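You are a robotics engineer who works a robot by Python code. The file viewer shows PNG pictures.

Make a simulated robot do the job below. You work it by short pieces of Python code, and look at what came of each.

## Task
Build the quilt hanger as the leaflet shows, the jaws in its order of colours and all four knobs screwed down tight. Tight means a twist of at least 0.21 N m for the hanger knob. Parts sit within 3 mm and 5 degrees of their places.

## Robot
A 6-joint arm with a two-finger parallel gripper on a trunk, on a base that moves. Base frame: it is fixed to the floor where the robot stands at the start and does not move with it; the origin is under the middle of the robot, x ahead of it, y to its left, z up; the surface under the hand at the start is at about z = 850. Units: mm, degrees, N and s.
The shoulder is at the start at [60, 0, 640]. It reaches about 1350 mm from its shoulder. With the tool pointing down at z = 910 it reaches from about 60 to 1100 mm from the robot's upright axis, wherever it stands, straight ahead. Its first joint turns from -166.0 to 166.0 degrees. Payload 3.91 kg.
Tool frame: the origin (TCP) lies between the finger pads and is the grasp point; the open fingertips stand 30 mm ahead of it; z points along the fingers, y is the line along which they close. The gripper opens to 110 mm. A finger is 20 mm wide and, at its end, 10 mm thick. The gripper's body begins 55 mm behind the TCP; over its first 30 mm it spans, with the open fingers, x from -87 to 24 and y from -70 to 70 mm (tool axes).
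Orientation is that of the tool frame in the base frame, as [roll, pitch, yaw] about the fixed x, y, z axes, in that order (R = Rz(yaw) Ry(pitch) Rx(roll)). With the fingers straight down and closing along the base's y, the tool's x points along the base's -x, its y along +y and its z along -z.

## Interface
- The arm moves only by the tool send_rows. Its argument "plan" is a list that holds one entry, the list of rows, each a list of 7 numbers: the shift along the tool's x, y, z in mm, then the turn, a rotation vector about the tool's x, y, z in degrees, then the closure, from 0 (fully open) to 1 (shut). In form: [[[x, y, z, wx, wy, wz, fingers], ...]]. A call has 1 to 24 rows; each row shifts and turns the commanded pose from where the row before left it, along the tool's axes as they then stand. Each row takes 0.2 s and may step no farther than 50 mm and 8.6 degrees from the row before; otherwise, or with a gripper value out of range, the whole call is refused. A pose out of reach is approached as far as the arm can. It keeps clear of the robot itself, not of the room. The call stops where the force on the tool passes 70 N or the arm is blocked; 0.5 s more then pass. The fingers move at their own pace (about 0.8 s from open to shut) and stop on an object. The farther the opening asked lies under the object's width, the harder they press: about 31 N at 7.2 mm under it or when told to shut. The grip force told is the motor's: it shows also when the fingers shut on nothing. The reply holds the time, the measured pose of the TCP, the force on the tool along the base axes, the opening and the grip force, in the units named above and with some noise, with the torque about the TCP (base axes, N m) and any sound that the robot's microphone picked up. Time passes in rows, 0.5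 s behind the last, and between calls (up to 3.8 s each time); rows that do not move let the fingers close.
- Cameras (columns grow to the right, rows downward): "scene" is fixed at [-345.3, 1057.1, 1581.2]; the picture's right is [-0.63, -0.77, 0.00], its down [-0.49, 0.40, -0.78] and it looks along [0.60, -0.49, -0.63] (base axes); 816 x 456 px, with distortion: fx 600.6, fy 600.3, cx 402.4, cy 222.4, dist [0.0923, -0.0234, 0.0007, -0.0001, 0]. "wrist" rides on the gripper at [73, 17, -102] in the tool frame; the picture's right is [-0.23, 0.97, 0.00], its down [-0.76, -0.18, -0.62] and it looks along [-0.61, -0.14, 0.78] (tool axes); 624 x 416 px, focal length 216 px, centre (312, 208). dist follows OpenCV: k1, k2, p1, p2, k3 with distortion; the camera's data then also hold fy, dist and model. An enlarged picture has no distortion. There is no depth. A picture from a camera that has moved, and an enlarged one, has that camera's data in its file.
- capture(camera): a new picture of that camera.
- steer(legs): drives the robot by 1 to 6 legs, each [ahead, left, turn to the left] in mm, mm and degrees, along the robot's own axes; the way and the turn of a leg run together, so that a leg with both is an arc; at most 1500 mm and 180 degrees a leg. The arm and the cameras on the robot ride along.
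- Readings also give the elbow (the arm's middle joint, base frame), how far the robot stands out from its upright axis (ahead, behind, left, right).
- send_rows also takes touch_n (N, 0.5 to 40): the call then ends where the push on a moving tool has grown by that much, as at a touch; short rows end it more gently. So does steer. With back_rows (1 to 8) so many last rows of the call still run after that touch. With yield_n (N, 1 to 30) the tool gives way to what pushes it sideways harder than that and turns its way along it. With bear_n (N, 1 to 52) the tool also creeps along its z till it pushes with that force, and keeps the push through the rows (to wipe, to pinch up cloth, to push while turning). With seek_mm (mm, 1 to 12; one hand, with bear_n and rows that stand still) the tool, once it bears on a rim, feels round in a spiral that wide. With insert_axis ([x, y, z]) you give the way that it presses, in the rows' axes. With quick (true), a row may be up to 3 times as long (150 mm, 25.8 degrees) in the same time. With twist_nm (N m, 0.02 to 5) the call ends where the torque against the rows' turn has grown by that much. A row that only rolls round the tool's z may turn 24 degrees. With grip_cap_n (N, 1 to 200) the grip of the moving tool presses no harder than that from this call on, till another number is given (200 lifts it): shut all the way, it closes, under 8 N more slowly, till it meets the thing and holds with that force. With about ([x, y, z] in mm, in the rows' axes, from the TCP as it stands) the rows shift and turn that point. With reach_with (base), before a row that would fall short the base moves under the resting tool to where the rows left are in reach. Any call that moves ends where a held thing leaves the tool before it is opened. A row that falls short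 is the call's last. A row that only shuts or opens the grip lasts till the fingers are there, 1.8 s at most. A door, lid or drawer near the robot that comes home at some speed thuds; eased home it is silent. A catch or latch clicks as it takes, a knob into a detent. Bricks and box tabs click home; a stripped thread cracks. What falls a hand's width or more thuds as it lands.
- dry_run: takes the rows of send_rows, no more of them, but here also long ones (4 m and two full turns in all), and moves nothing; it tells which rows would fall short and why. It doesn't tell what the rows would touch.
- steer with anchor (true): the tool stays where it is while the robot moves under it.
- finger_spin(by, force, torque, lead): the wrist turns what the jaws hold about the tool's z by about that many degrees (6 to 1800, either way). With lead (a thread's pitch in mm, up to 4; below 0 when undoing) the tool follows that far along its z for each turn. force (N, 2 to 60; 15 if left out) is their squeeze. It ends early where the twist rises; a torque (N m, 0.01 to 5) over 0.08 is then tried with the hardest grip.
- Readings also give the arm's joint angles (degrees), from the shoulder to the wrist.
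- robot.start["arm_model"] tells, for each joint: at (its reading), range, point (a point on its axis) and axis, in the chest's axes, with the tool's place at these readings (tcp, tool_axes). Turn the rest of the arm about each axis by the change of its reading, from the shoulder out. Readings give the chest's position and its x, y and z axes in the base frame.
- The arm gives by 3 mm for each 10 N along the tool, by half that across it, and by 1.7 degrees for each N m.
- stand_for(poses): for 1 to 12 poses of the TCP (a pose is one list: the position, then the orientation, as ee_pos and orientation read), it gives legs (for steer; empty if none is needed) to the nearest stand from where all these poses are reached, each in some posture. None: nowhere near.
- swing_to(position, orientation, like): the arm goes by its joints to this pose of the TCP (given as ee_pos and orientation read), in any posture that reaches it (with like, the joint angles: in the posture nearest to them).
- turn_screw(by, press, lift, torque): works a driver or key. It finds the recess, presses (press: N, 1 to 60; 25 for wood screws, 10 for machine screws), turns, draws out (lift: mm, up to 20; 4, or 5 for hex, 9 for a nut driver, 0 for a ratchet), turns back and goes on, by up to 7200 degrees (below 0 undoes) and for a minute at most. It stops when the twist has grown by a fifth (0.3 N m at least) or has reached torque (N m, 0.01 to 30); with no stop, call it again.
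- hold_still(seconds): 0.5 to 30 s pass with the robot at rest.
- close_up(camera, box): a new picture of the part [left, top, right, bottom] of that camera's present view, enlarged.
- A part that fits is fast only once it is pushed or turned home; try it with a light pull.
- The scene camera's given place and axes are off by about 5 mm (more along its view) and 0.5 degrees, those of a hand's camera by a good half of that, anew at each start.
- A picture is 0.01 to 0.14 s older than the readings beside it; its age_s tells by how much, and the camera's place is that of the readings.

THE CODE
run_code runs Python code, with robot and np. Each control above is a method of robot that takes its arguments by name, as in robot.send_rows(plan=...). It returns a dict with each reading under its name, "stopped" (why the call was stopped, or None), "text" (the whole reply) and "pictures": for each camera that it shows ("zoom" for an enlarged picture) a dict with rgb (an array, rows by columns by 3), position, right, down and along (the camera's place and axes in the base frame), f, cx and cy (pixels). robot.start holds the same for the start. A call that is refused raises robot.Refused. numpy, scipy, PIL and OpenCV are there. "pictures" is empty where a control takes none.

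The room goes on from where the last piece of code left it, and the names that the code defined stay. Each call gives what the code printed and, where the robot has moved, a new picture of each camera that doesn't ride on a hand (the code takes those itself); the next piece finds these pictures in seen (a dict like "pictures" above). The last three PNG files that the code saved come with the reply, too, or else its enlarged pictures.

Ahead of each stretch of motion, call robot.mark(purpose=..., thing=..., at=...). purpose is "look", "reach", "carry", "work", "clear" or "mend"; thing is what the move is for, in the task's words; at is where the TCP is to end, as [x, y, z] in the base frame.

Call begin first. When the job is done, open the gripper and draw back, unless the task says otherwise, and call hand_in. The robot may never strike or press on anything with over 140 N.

Request:
begin()

```text
The code runs in /workdir/runs/start0.
t: 0.0
ee_pos: [230.2, 546.3, 1115.7]
orientation: [179.8, -0.1, -180.0]
contact_force: [-0.1, -0.3, -0.1]
ft_torque: [0.01, 0.0, -0.03]
opening: 110.1
grip_force: 0.0
joint angles: [-72.7, -1.7, 0.0, 87.4, 0.1, 94.2, 72.8]
elbow: [69.6, 28.7, 1233.9]
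robot x, y, heading: [2.1, -1.5, -0.1]
stands out: [355.0, 305.0, 617.0, 305.0]
chest position: [60.8, 0.8, 639.0]
chest axes: [[1.0, 0.0, -0.0015], [0.0, 1.0, -0.0018], [0.0015, 0.0018, 1.0]]
at 0 s; pictures: scene
```

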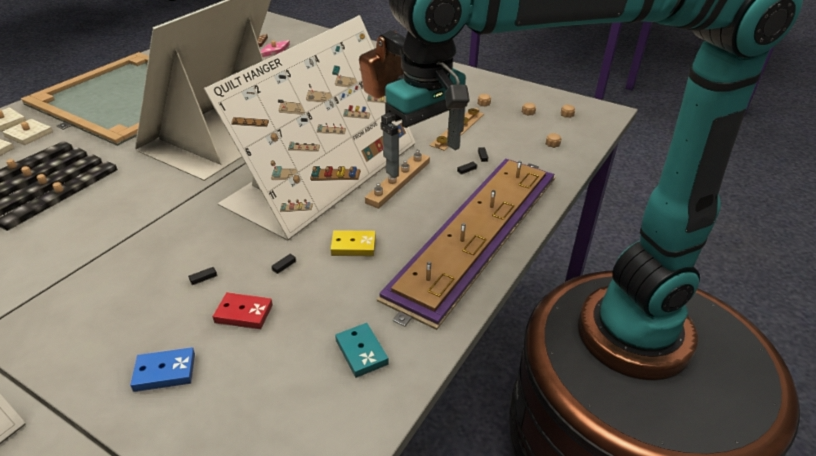

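```python
import json
from PIL import Image
print(robot.start.keys())
for k,v in robot.start.items():
    if k not in('pictures','text'): print(k,v)
for k,p in robot.start['pictures'].items():
    print(k,{a:b for a,b in p.items() if a!='rgb'})
r=robot.capture(camera='wrist')
print(r['text'])
p=r['pictures']['wrist']
print({a:b for a,b in p.items() if a!='rgb'})
Image.fromarray(p['rgb']).resize((1248,832),Image.LANCZOS).save('w.png')
r=robot.close_up(camera='scene',box=[195,10,425,240])
z=r['pictures']['zoom'];print(z['rgb'].shape)
Image.fromarray(z['rgb']).save('z.png')
```

```text
dict_keys(['stopped', 'text', 't', 'ee_pos', 'orientation', 'contact_force', 'ft_torque', 'opening', 'grip_force', 'joint angles', 'elbow', 'robot x, y, heading', 'stands out', 'chest position', 'chest axes', 'pictures', 'arm_model'])
stopped None
t 0.0
ee_pos [230.2, 546.3, 1115.7]
orientation [179.8, -0.1, -180.0]
contact_force [-0.1, -0.3, -0.1]
ft_torque [0.01, 0.0, -0.03]
opening 110.1
grip_force 0.0
joint angles [-72.7, -1.7, 0.0, 87.4, 0.1, 94.2, 72.8]
elbow [69.6, 28.7, 1233.9]
robot x, y, heading [2.1, -1.5, -0.1]
stands out [355.0, 305.0, 617.0, 305.0]
chest position [60.8, 0.8, 639.0]
chest axes [[1.0, 0.0, -0.0015], [0.0, 1.0, -0.0018], [0.0015, 0.0018, 1.0]]
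arm_model {'at': [-72.74, -1.75, 0.0, 87.39, 0.07, 94.2, 72.77], 'range': [[-164.0, 164.0], [-84.0, 118.0], [0.0, 0.0], [2.0, 147.0], [-164.0, 164.0], [-115.0, 115.0], [-172.0, 172.0]], 'point': [[-0.7, -0.9, -149.4], [-1.0, -1.2, 0.6], [-2.8, -6.7, 178.4], [6.5, 24.6, 594.6], [57.2, 187.9, 654.4], [167.2, 542.2, 683.5], [167.3, 542.5, 613.5]], 'axis': [[0.0015, 0.0018, -1.0], [-0.955, 0.2967, -0.0009], [0.0, 0.0, 0.0], [-0.955, 0.2967, -0.0009], [0.2958, 0.9521, 0.0781], [-0.955, 0.2967, 0.0003], [0.0012, 0.0048, -1.0]], 'slides': [False, False, False, False, False, False, False], 'tcp': [167.5, 543.1, 478.5], 'tool_axes': [[-1.0, 0.0005, -0.0012], [0.0005, 1.0, 0.0048], [0.0012, 0.0048, -1.0]]}
scene {'position': array([-345.3, 1057.1, 1581.2]), 'right': array([-0.6343, -0.7731,  0.    ]), 'down': array([-0.4882,  0.4006, -0.7754]), 'along': array([ 0.5994, -0.4918, -0.6315]), 'f': 600.6, 'cx': 402.4, 'cy': 222.4, 'fy': 600.3, 'dist': array([ 0.0923, -0.0234,  0.0007, -0.0001,  0.    ]), 'model': 'radial', 'age_s': 0.096}
wrist {'position': array([ 156.2,  563.5, 1218.2]), 'right': array([ 2.280e-01,  9.736e-01, -1.000e-04]), 'down': array([ 0.7629, -0.1787,  0.6212]), 'along': array([ 0.6048, -0.1417, -0.7836]), 'f': 215.9, 'cx': 312.0, 'cy': 208.0, 'age_s': 0.033}
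taken
{'position': array([ 156.2,  563.5, 1218.2]), 'right': array([ 2.280e-01,  9.736e-01, -1.000e-04]), 'down': array([ 0.7629, -0.1787,  0.6212]), 'along': array([ 0.6048, -0.1417, -0.7836]), 'f': 215.9, 'cx': 312.0, 'cy': 208.0, 'age_s': 0.033}
(453, 816, 3)
at 0 s; pictures: w.png, z.png
```

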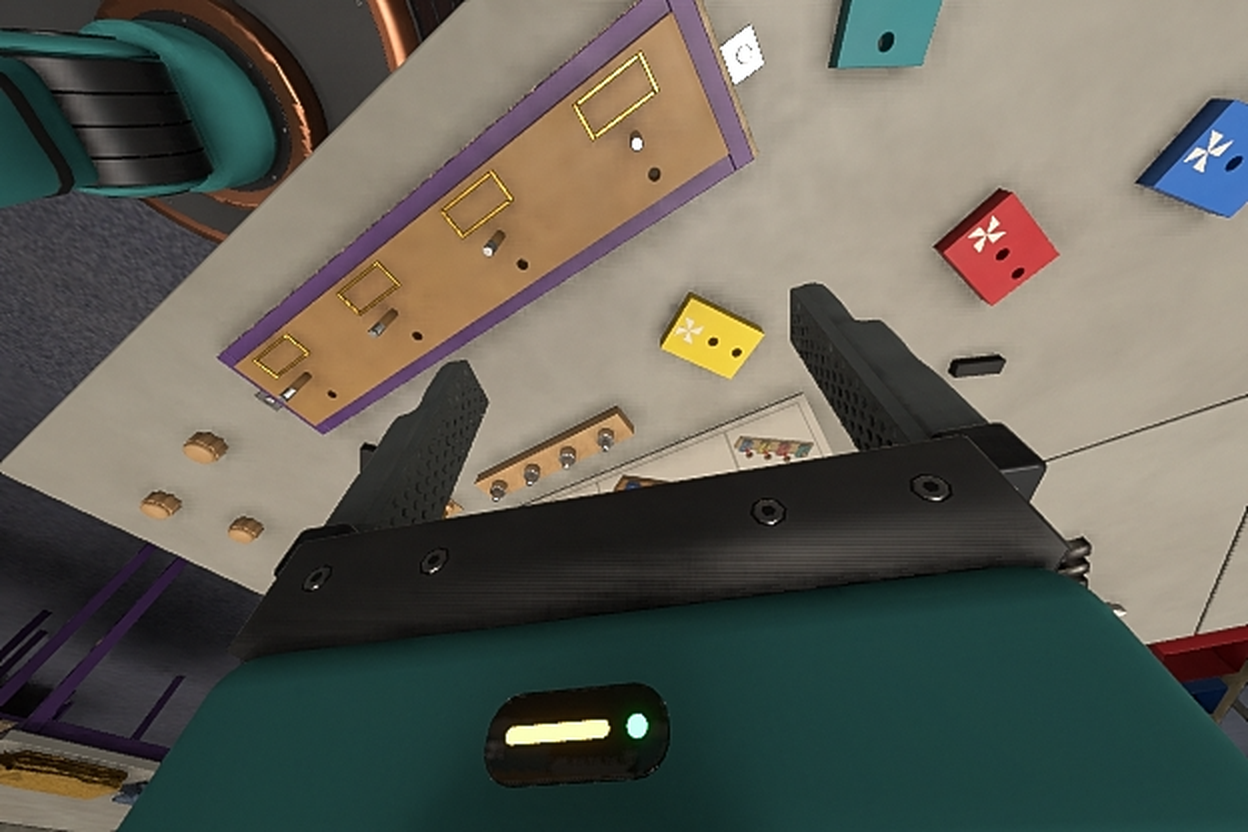

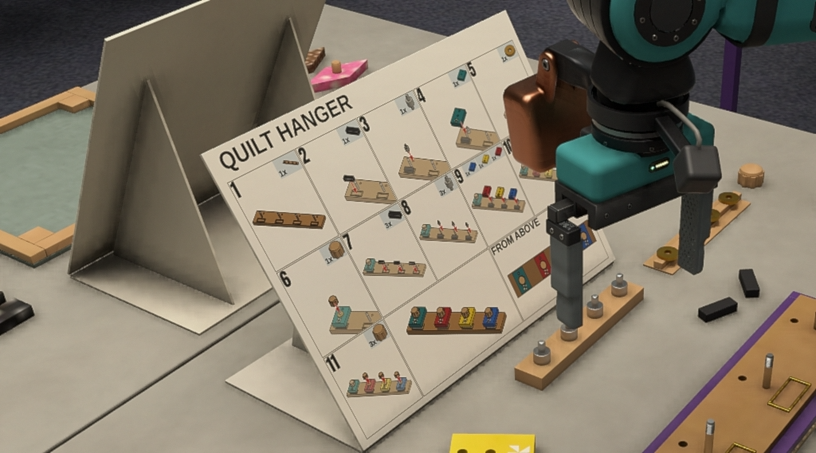

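```python
def zoom(cam,box,name,scale=1.5):
    r=robot.close_up(camera=cam,box=box)
    z=r['pictures']['zoom']
    im=Image.fromarray(z['rgb'])
    if scale!=1: im=im.resize((int(im.width*scale),int(im.height*scale)),Image.LANCZOS)
    im.save(name)
    return z
z=zoom('scene',[210,60,330,130],'z1.png')
z=zoom('scene',[285,30,405,100],'z2.png')
z=zoom('scene',[240,110,360,180],'z3.png')
print({a:b for a,b in z.items() if a!='rgb'})
```

```text
{'position': array([-345.3, 1057.1, 1581.2]), 'right': array([-0.6343, -0.7731,  0.    ]), 'down': array([-0.4882,  0.4006, -0.7754]), 'along': array([ 0.5994, -0.4918, -0.6315]), 'f': 3886.9, 'cx': 1066.5, 'cy': 725.5, 'age_s': 0.096}
at 0 s; pictures: z1.png, z2.png, z3.png
```

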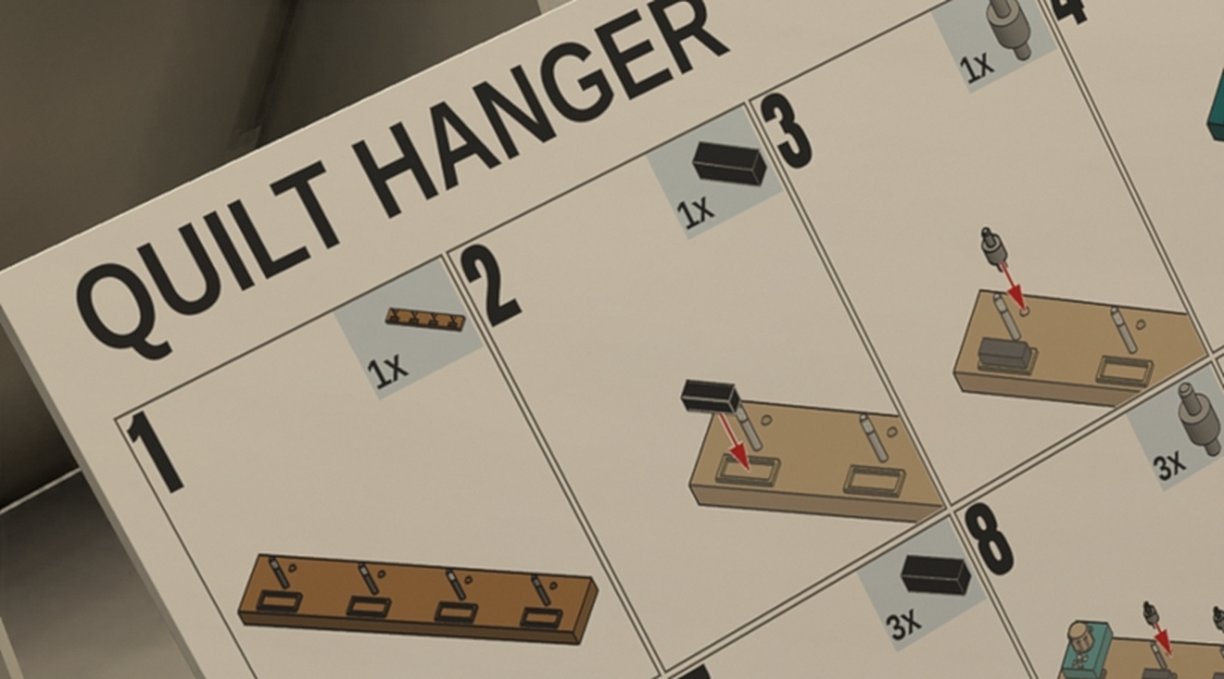

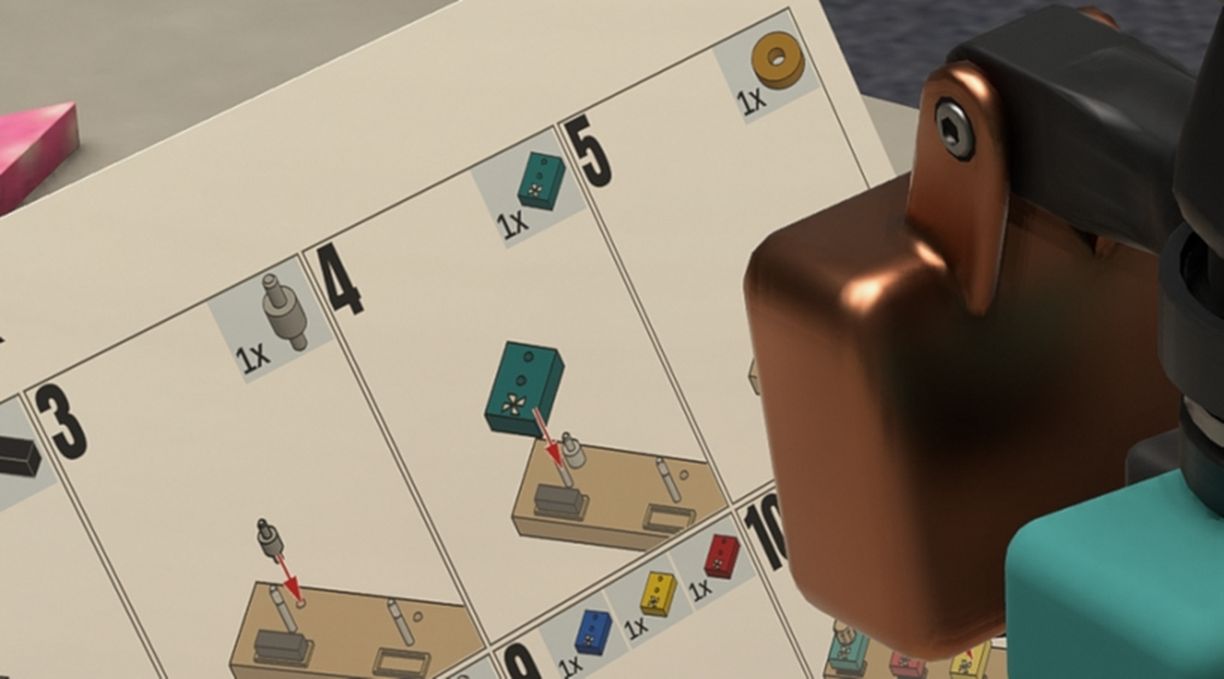

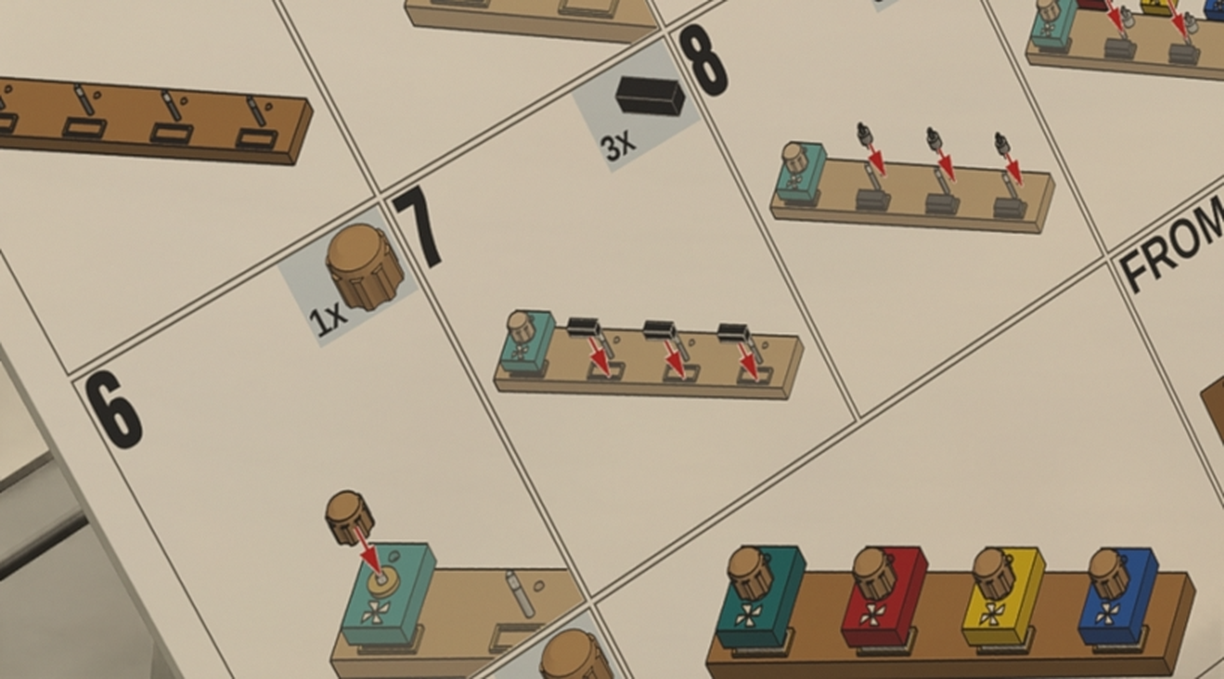

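```python
z=zoom('scene',[300,80,420,160],'z1.png')
z=zoom('scene',[260,150,400,235],'z2.png')
z=zoom('scene',[355,100,505,210],'z3.png')
```

```text
at 0 s; pictures: z1.png, z2.png, z3.png
```

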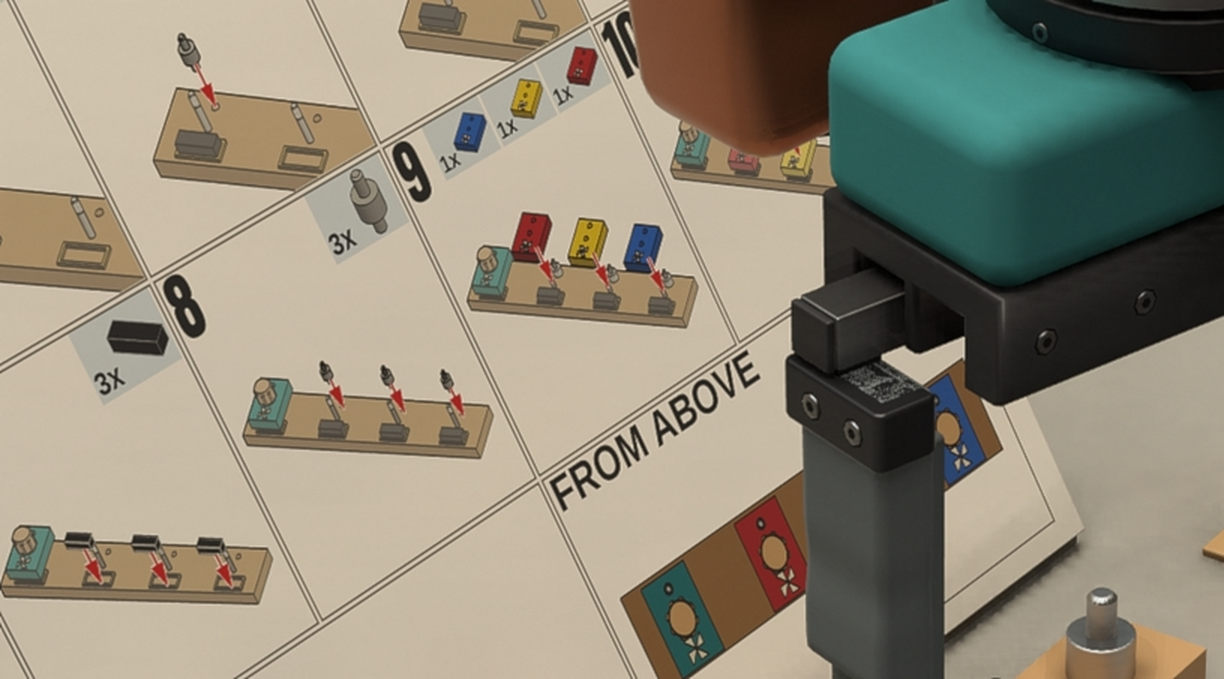

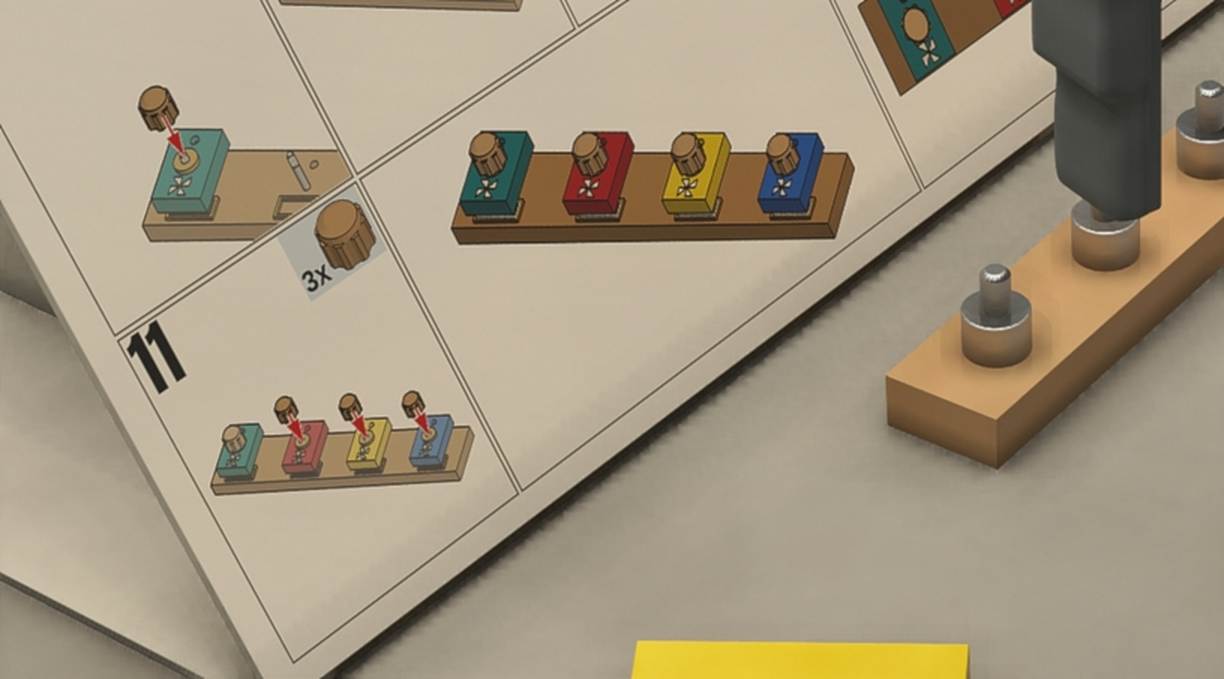

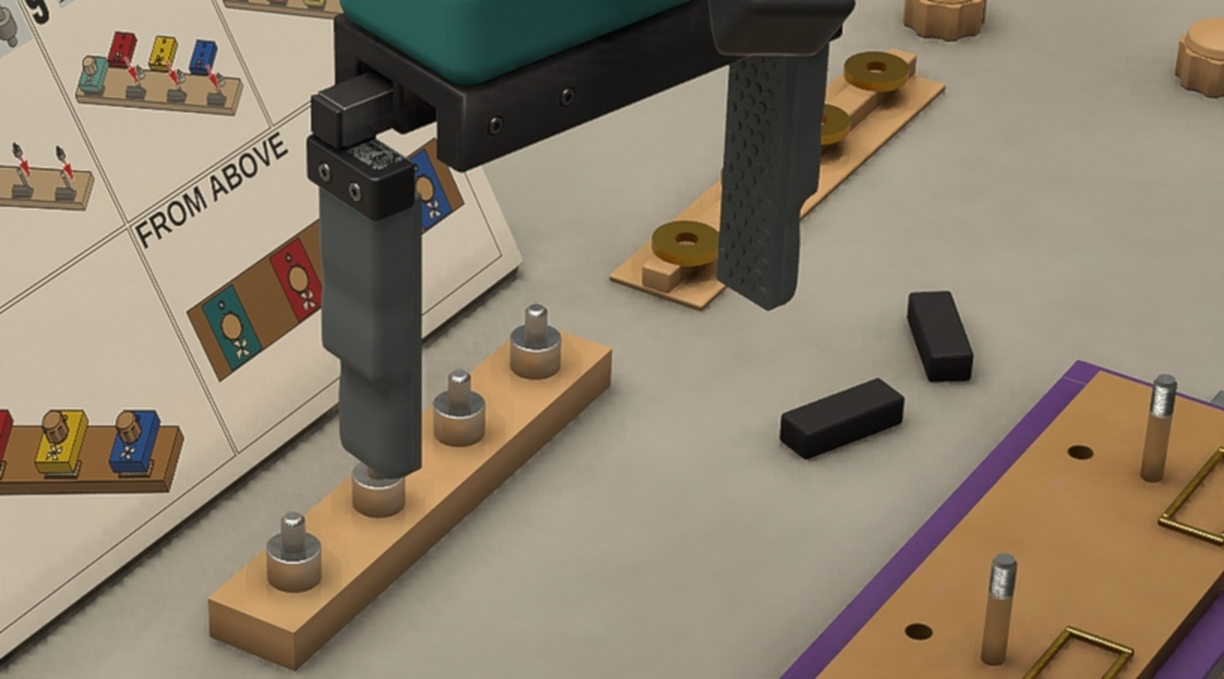

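```python
z=zoom('scene',[365,230,505,335],'z1.png')
z=zoom('scene',[440,150,570,240],'z2.png')
z=zoom('scene',[460,80,590,170],'z3.png')
```

```text
at 0 s; pictures: z1.png, z2.png, z3.png
```

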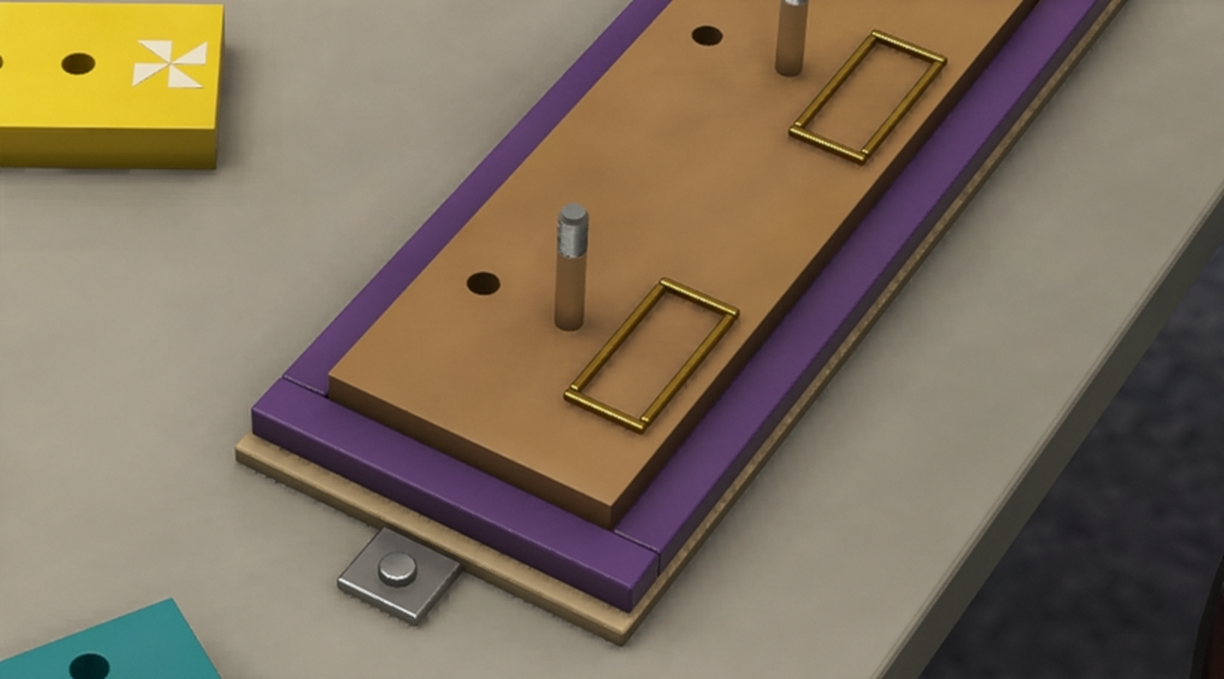

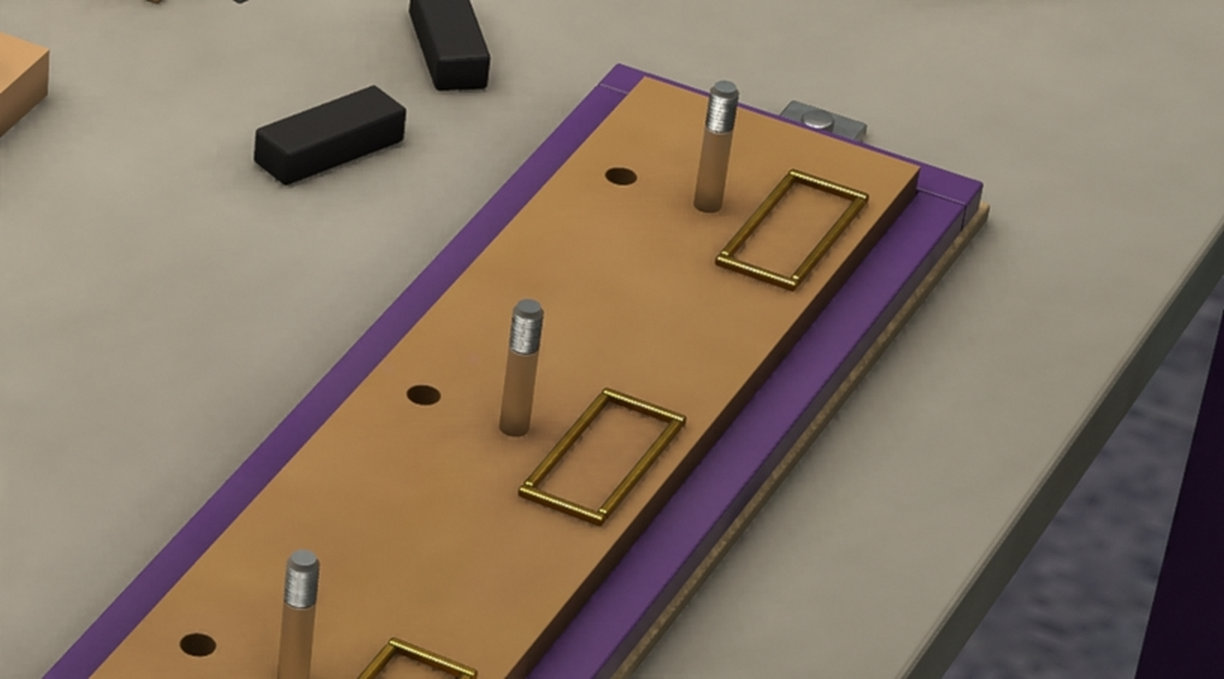

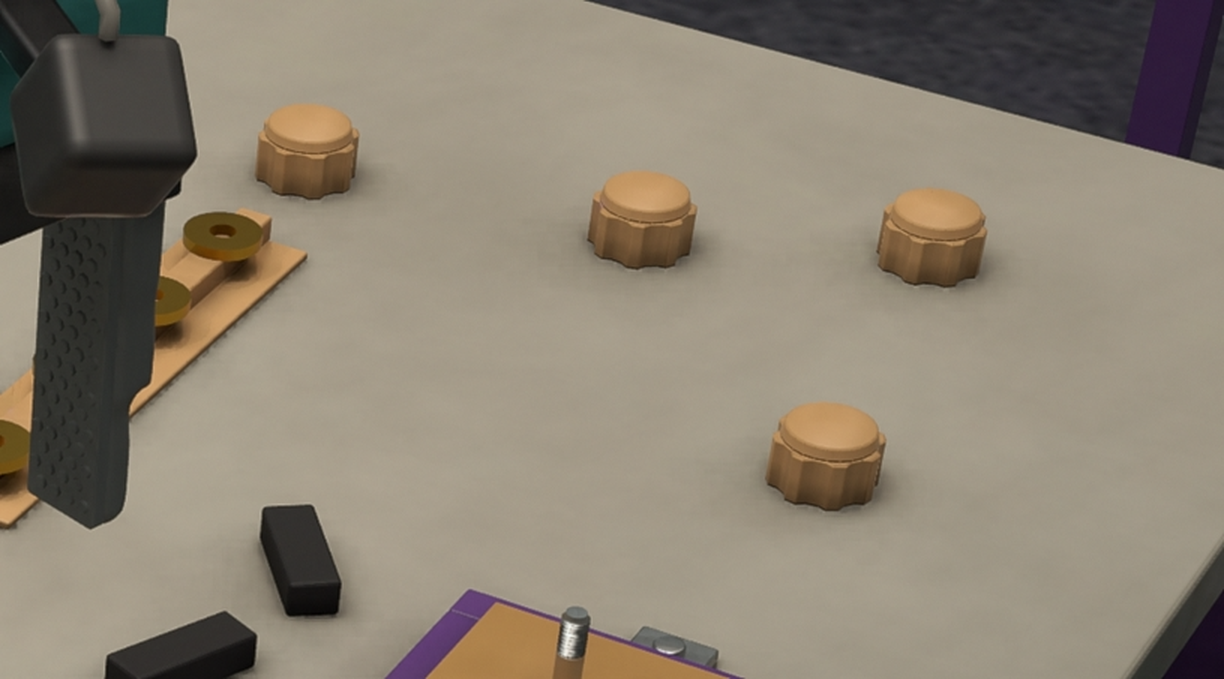

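```python
import cv2, pickle
from scipy.spatial.transform import Rotation as Rot
from scipy.optimize import least_squares
from PIL import ImageDraw
np.set_printoptions(precision=2,suppress=True,linewidth=150)
def zoom(cam,box,name=None,scale=1.5):
    r=robot.close_up(camera=cam,box=[float(b) for b in box])
    z=dict(r['pictures']['zoom'])
    im=Image.fromarray(z['rgb'])
    if scale!=1: im=im.resize((int(round(im.width*scale)),int(round(im.height*scale))),Image.LANCZOS)
    if name: im.save(name)
    z['scale']=scale; z['cam']=cam
    return z
def ray(p,u,v):
    s=p.get('scale',1)
    u=(u+0.5)/s-0.5; v=(v+0.5)/s-0.5
    if 'dist' in p:
        K=np.array([[p['f'],0,p['cx']],[0,p['fy'],p['cy']],[0,0,1]])
        x,y=cv2.undistortPoints(np.array([[[u,v]]],float),K,np.array(p['dist']))[0,0]
    else:
        x=(u-p['cx'])/p['f']; y=(v-p['cy'])/p['f']
    d=x*np.array(p['right'])+y*np.array(p['down'])+np.array(p['along'])
    return np.array(p['position'],float),d/np.linalg.norm(d)
def onz(p,u,v,z):
    o,d=ray(p,u,v); return o+d*(z-o[2])/d[2]
def proj(p,X):
    q=np.array(X,float)-p['position']
    x=q@p['right']/(q@p['along']); y=q@p['down']/(q@p['along'])
    if 'dist' in p:
        k1,k2,p1,p2,k3=p['dist']; r2=x*x+y*y; c=1+k1*r2+k2*r2*r2+k3*r2**3
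        x,y=x*c+2*p1*x*y+p2*(r2+2*x*x), y*c+p1*(r2+2*y*y)+2*p2*x*y
        u,v=p['f']*x+p['cx'],p['fy']*y+p['cy']
    else: u,v=p['f']*x+p['cx'],p['f']*y+p['cy']
    s=p.get('scale',1)
    return np.array([(u+0.5)*s-0.5,(v+0.5)*s-0.5])
def tri(*obs):
    A=np.zeros((3,3));b=np.zeros(3);R=[]
    for p,u,v in obs:
        o,d=ray(p,u,v);M=np.eye(3)-np.outer(d,d);A+=M;b+=M@o;R.append((o,M))
    X=np.linalg.solve(A,b)
    return X,[round(float(np.linalg.norm(M@(X-o))),2) for o,M in R]
S=robot.start['pictures']['scene']
sA=zoom('scene',[365,230,505,335]); sB=zoom('scene',[440,150,570,240]); sC=zoom('scene',[460,80,590,170]); sD=zoom('scene',[355,100,505,210])
wA=zoom('wrist',[250,5,400,105],'z1.png',2)
wB=zoom('wrist',[100,115,250,215],'z2.png',2)
wC=zoom('wrist',[220,135,400,255],'z3.png',2)
print(wA['rgb'].shape,wA['f'],wA['cx'],wA['cy'])
for n,p,u,v in [('hole1',sA,483,283),('hole2',sA,707,35),('hole2',sB,197,644),('hole3',sB,423,395),('hole4',sB,620,176)]:
    print(n,onz(p,u,v,875))
```

```text
(416, 624, 3) 898.1 257.9 844.5
hole1 [205.92 577.35 875.  ]
hole2 [242.01 464.65 875.  ]
hole2 [242.16 464.77 875.  ]
hole3 [277.85 352.59 875.  ]
hole4 [313.95 240.42 875.  ]
at 0 s; pictures: z1.png, z2.png, z3.png
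```

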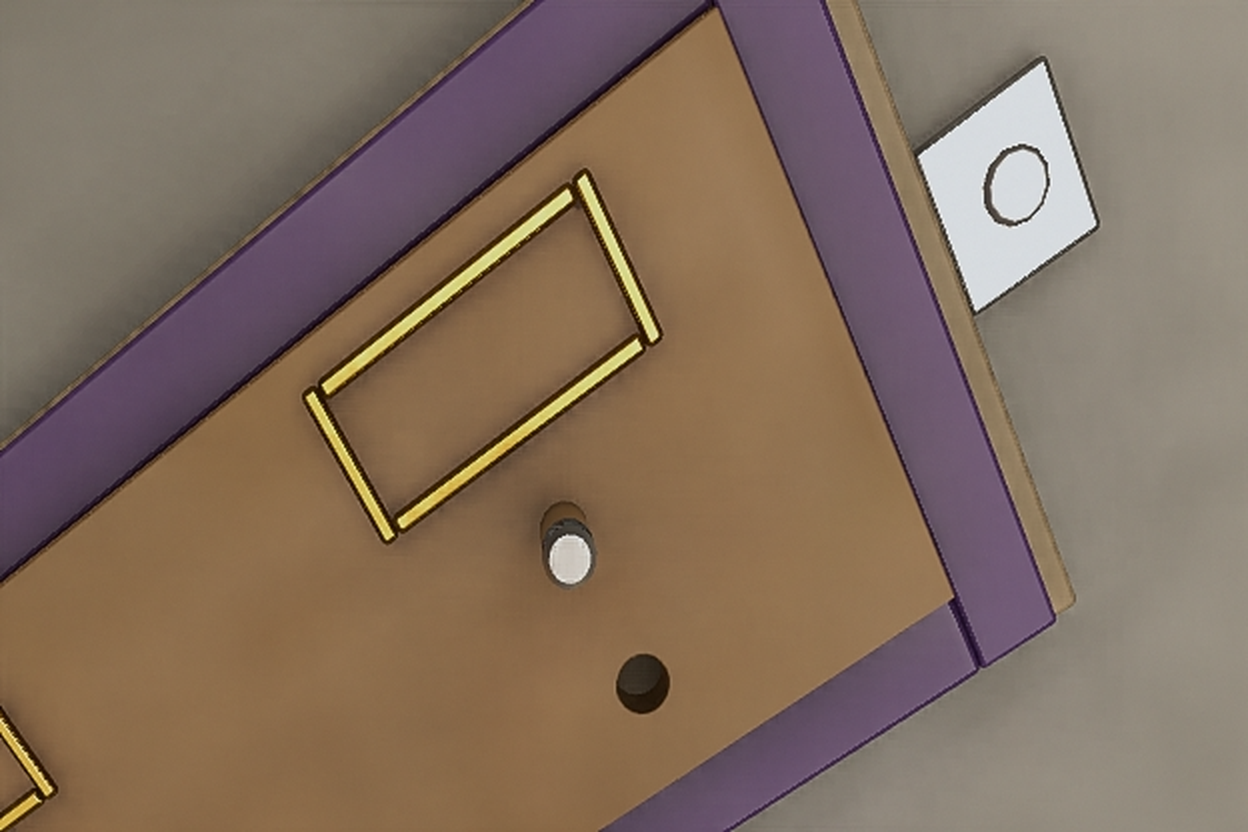

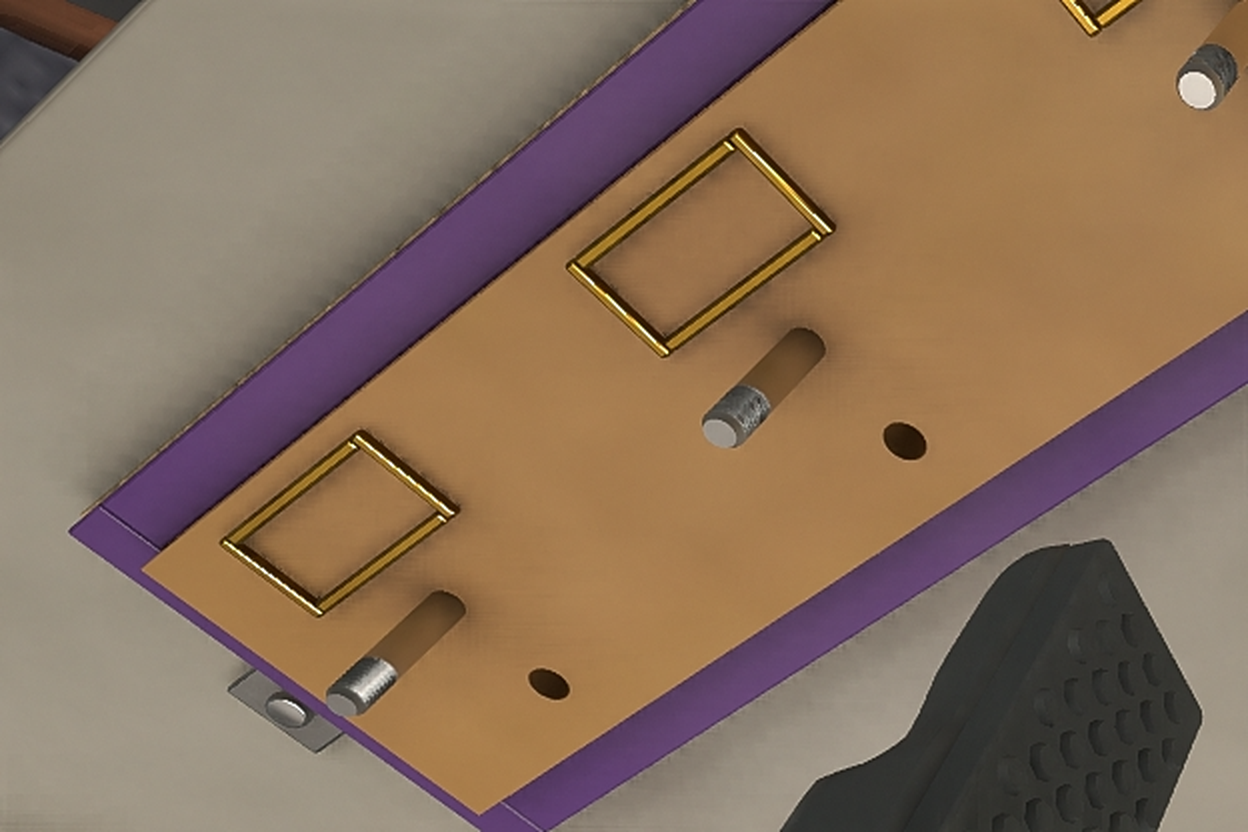

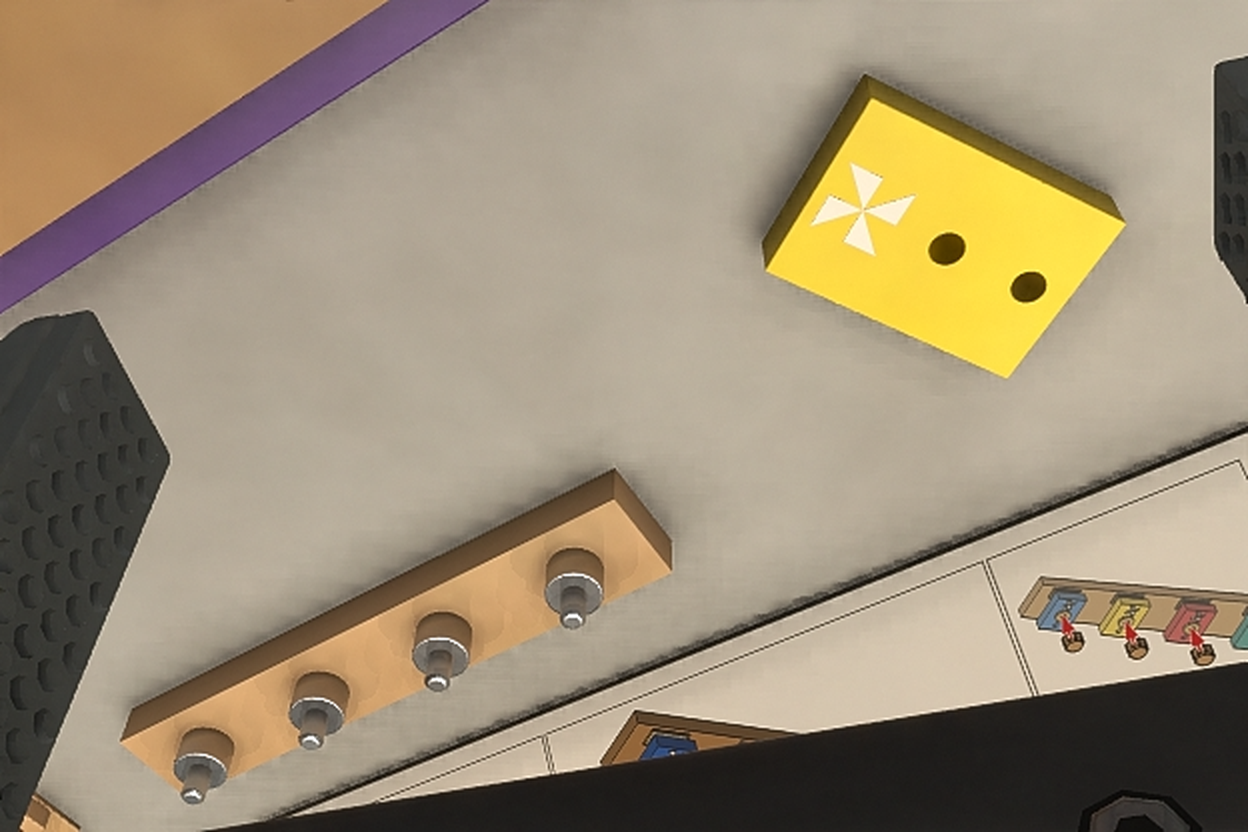

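```python
sP=zoom('scene',[260,150,400,235])
obs={'hole1':[(sA,483,283),(wA,643,683)],
'hole3':[(sB,423,395),(wB,905,441)],
'hole4':[(sB,620,176),(wB,549,684)],
'stud1top':[(sA,573,212),(wA,570,559)],
'stud2top':[(sB,302,558),(wB,1197,90)],
'stud3top':[(sB,527,307),(wB,720,433)],
'stud4top':[(sB,724,88),(wB,343,704)],
'barc1':[(sA,329,374),(wA,955,598)],
'barc2':[(sA,611,507),(wA,716,7)],
'barc3':[(sB,645,77),(wB,479,815)],
'barc4':[(sB,920,167),(wB,142,569)],
'yelmid':[(sA,78,63),(wC,947,248)],
'yelstar':[(sA,169,63),(wC,862,210)],
'pin1':[(sD,292,518),(wC,572,620)],
'pin3':[(sD,458,375),(wC,311,742)],
'pin4':[(sD,536,309),(wC,193,797)],
'rackc':[(sD,294,633),(wC,615,497)],
'rackb':[(sD,294,669),(wC,615,468)],
}
for k,o in obs.items(): print(k,*tri(*o))
sE=zoom('scene',[180,225,320,335],'z1.png'); sF=zoom('scene',[120,285,280,400],'z2.png'); sG=zoom('scene',[310,310,420,385],'z3.png')
```

```text
hole1 [215.49 570.99 864.41] [1.51, 1.51]
hole3 [301.71 326.49 848.19] [0.62, 0.62]
hole4 [348.39 196.25 838.39] [1.3, 1.3]
stud1top [190.51 562.57 902.8 ] [1.33, 1.33]
stud2top [232.03 442.69 896.56] [0.83, 0.83]
stud3top [276.4  316.89 887.5 ] [0.49, 0.49]
stud4top [319.99 190.44 881.98] [2.47, 2.47]
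barc1 [214.33 624.32 866.04] [1.97, 1.97]
barc2 [133.81 597.68 864.53] [0.72, 0.72]
barc3 [386.49 142.98 831.57] [1.93, 1.93]
barc4 [291.54 132.08 845.78] [3.06, 3.06]
yelmid [362.12 598.32 860.  ] [2.96, 2.96]
yelstar [346.69 577.72 858.69] [2.82, 2.82]
pin1 [448.76 472.31 882.08] [4.09, 4.09]
pin3 [484.34 373.81 878.48] [4.69, 4.69]
pin4 [503.47 322.72 875.49] [5.12, 5.12]
rackc [424.35 491.18 858.15] [3.87, 3.87]
rackb [425.37 490.78 842.41] [3.66, 3.66]
at 0 s; pictures: z1.png, z2.png, z3.png
```

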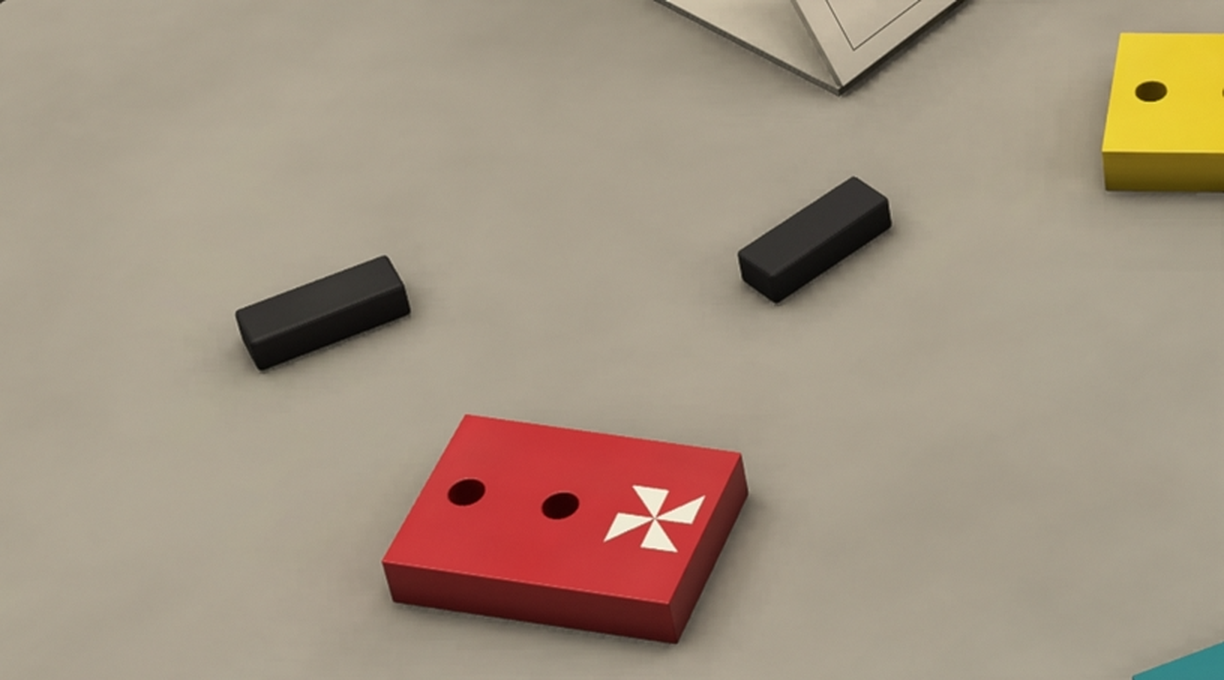

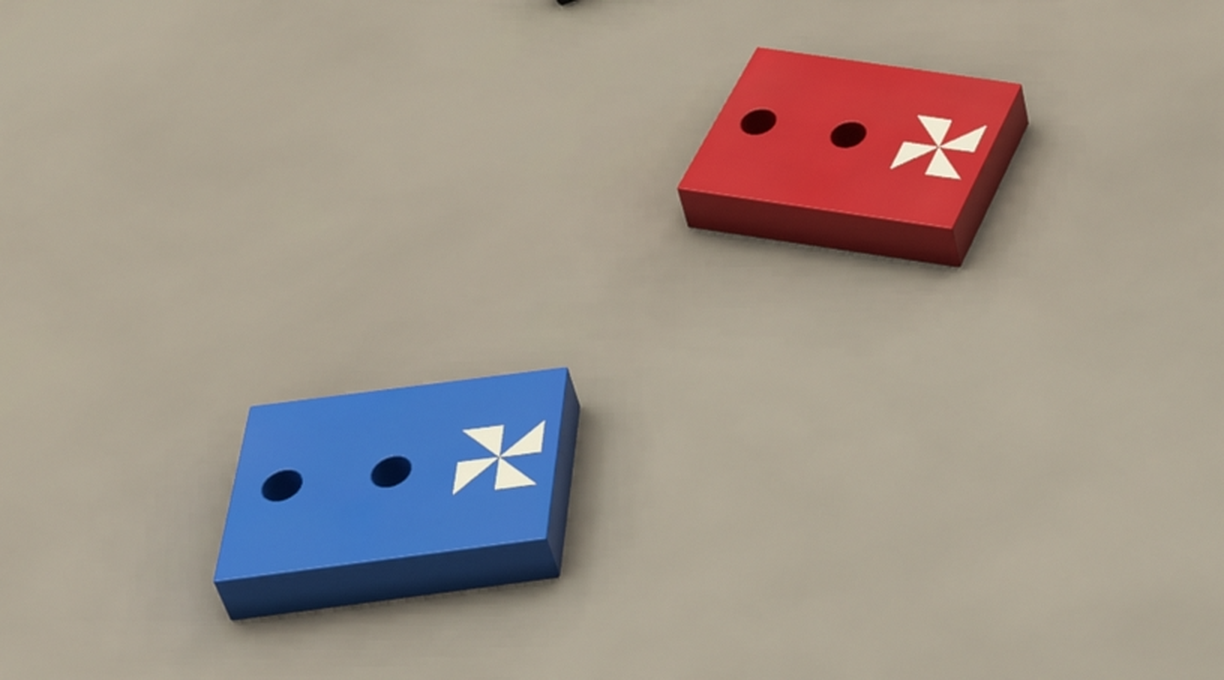

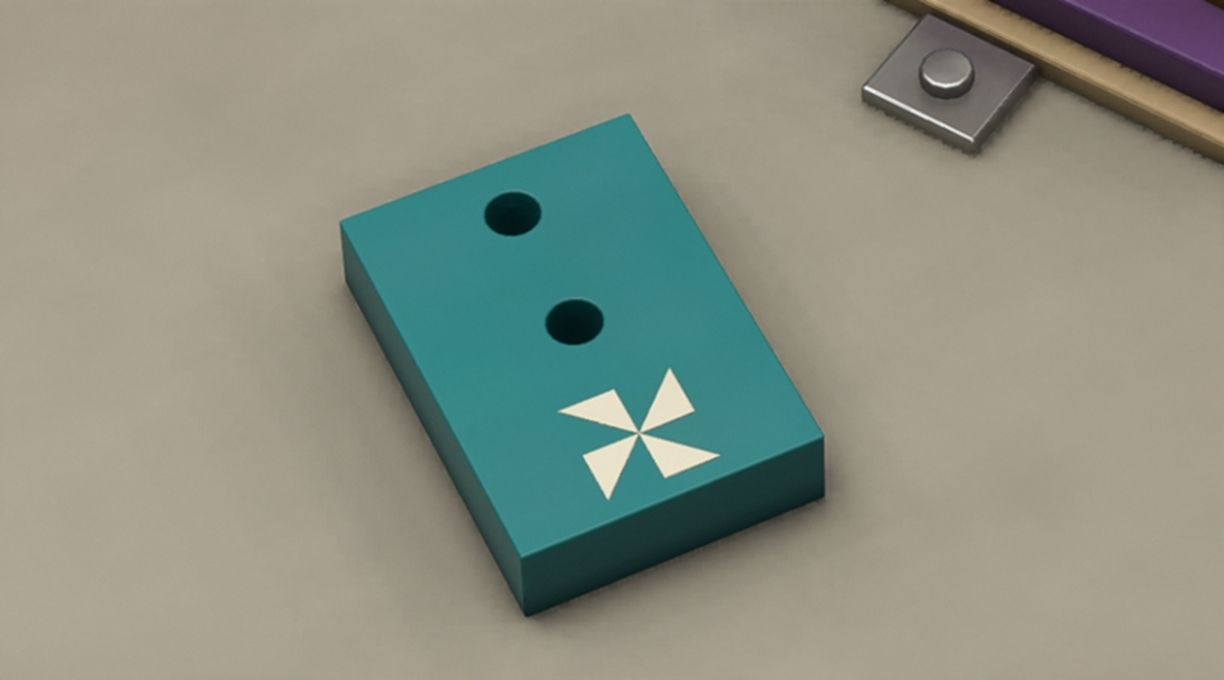

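```python
def ray(p,u,v):
    s=p.get('scale',1)
    u=(u+0.5)/s; v=(v+0.5)/s
    if 'dist' in p:
        K=np.array([[p['f'],0,p['cx']],[0,p['fy'],p['cy']],[0,0,1]])
        x,y=cv2.undistortPoints(np.array([[[u,v]]],float),K,np.array(p['dist']))[0,0]
    else:
        x=(u-p['cx'])/p['f']; y=(v-p['cy'])/p['f']
    d=x*np.array(p['right'])+y*np.array(p['down'])+np.array(p['along'])
    return np.array(p['position'],float),d/np.linalg.norm(d)
def proj(p,X):
    q=np.array(X,float)-p['position']
    x=q@p['right']/(q@p['along']); y=q@p['down']/(q@p['along'])
    if 'dist' in p:
        k1,k2,p1,p2,k3=p['dist']; r2=x*x+y*y; c=1+k1*r2+k2*r2*r2+k3*r2**3
        x,y=x*c+2*p1*x*y+p2*(r2+2*x*x), y*c+p1*(r2+2*y*y)+2*p2*x*y
        u,v=p['f']*x+p['cx'],p['fy']*y+p['cy']
    else: u,v=p['f']*x+p['cx'],p['f']*y+p['cy']
    s=p.get('scale',1)
    return np.stack([u*s-0.5,v*s-0.5],-1)
wD=zoom('wrist',[455,85,624,200],'z1.png',2)
wE=zoom('wrist',[50,195,200,295],'z2.png',2)
wF=zoom('wrist',[380,0,500,80],'z3.png',2)
for k in range(4):
    r=robot.capture(camera='wrist'); print(r.keys(), r['pictures']['wrist']['position'],r['pictures']['wrist']['along'])
```

```text
dict_keys(['stopped', 'text', 'taken', 'pictures']) [ 156.2  563.5 1218.2] [ 0.6  -0.14 -0.78]
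dict_keys(['stopped', 'text', 'taken', 'pictures']) [ 156.2  563.5 1218.2] [ 0.6  -0.14 -0.78]
dict_keys(['stopped', 'text', 'taken', 'pictures']) [ 156.2  563.5 1218.2] [ 0.6  -0.14 -0.78]
dict_keys(['stopped', 'text', 'taken', 'pictures']) [ 156.2  563.5 1218.2] [ 0.6  -0.14 -0.78]
at 0 s; pictures: z1.png, z2.png, z3.png
```

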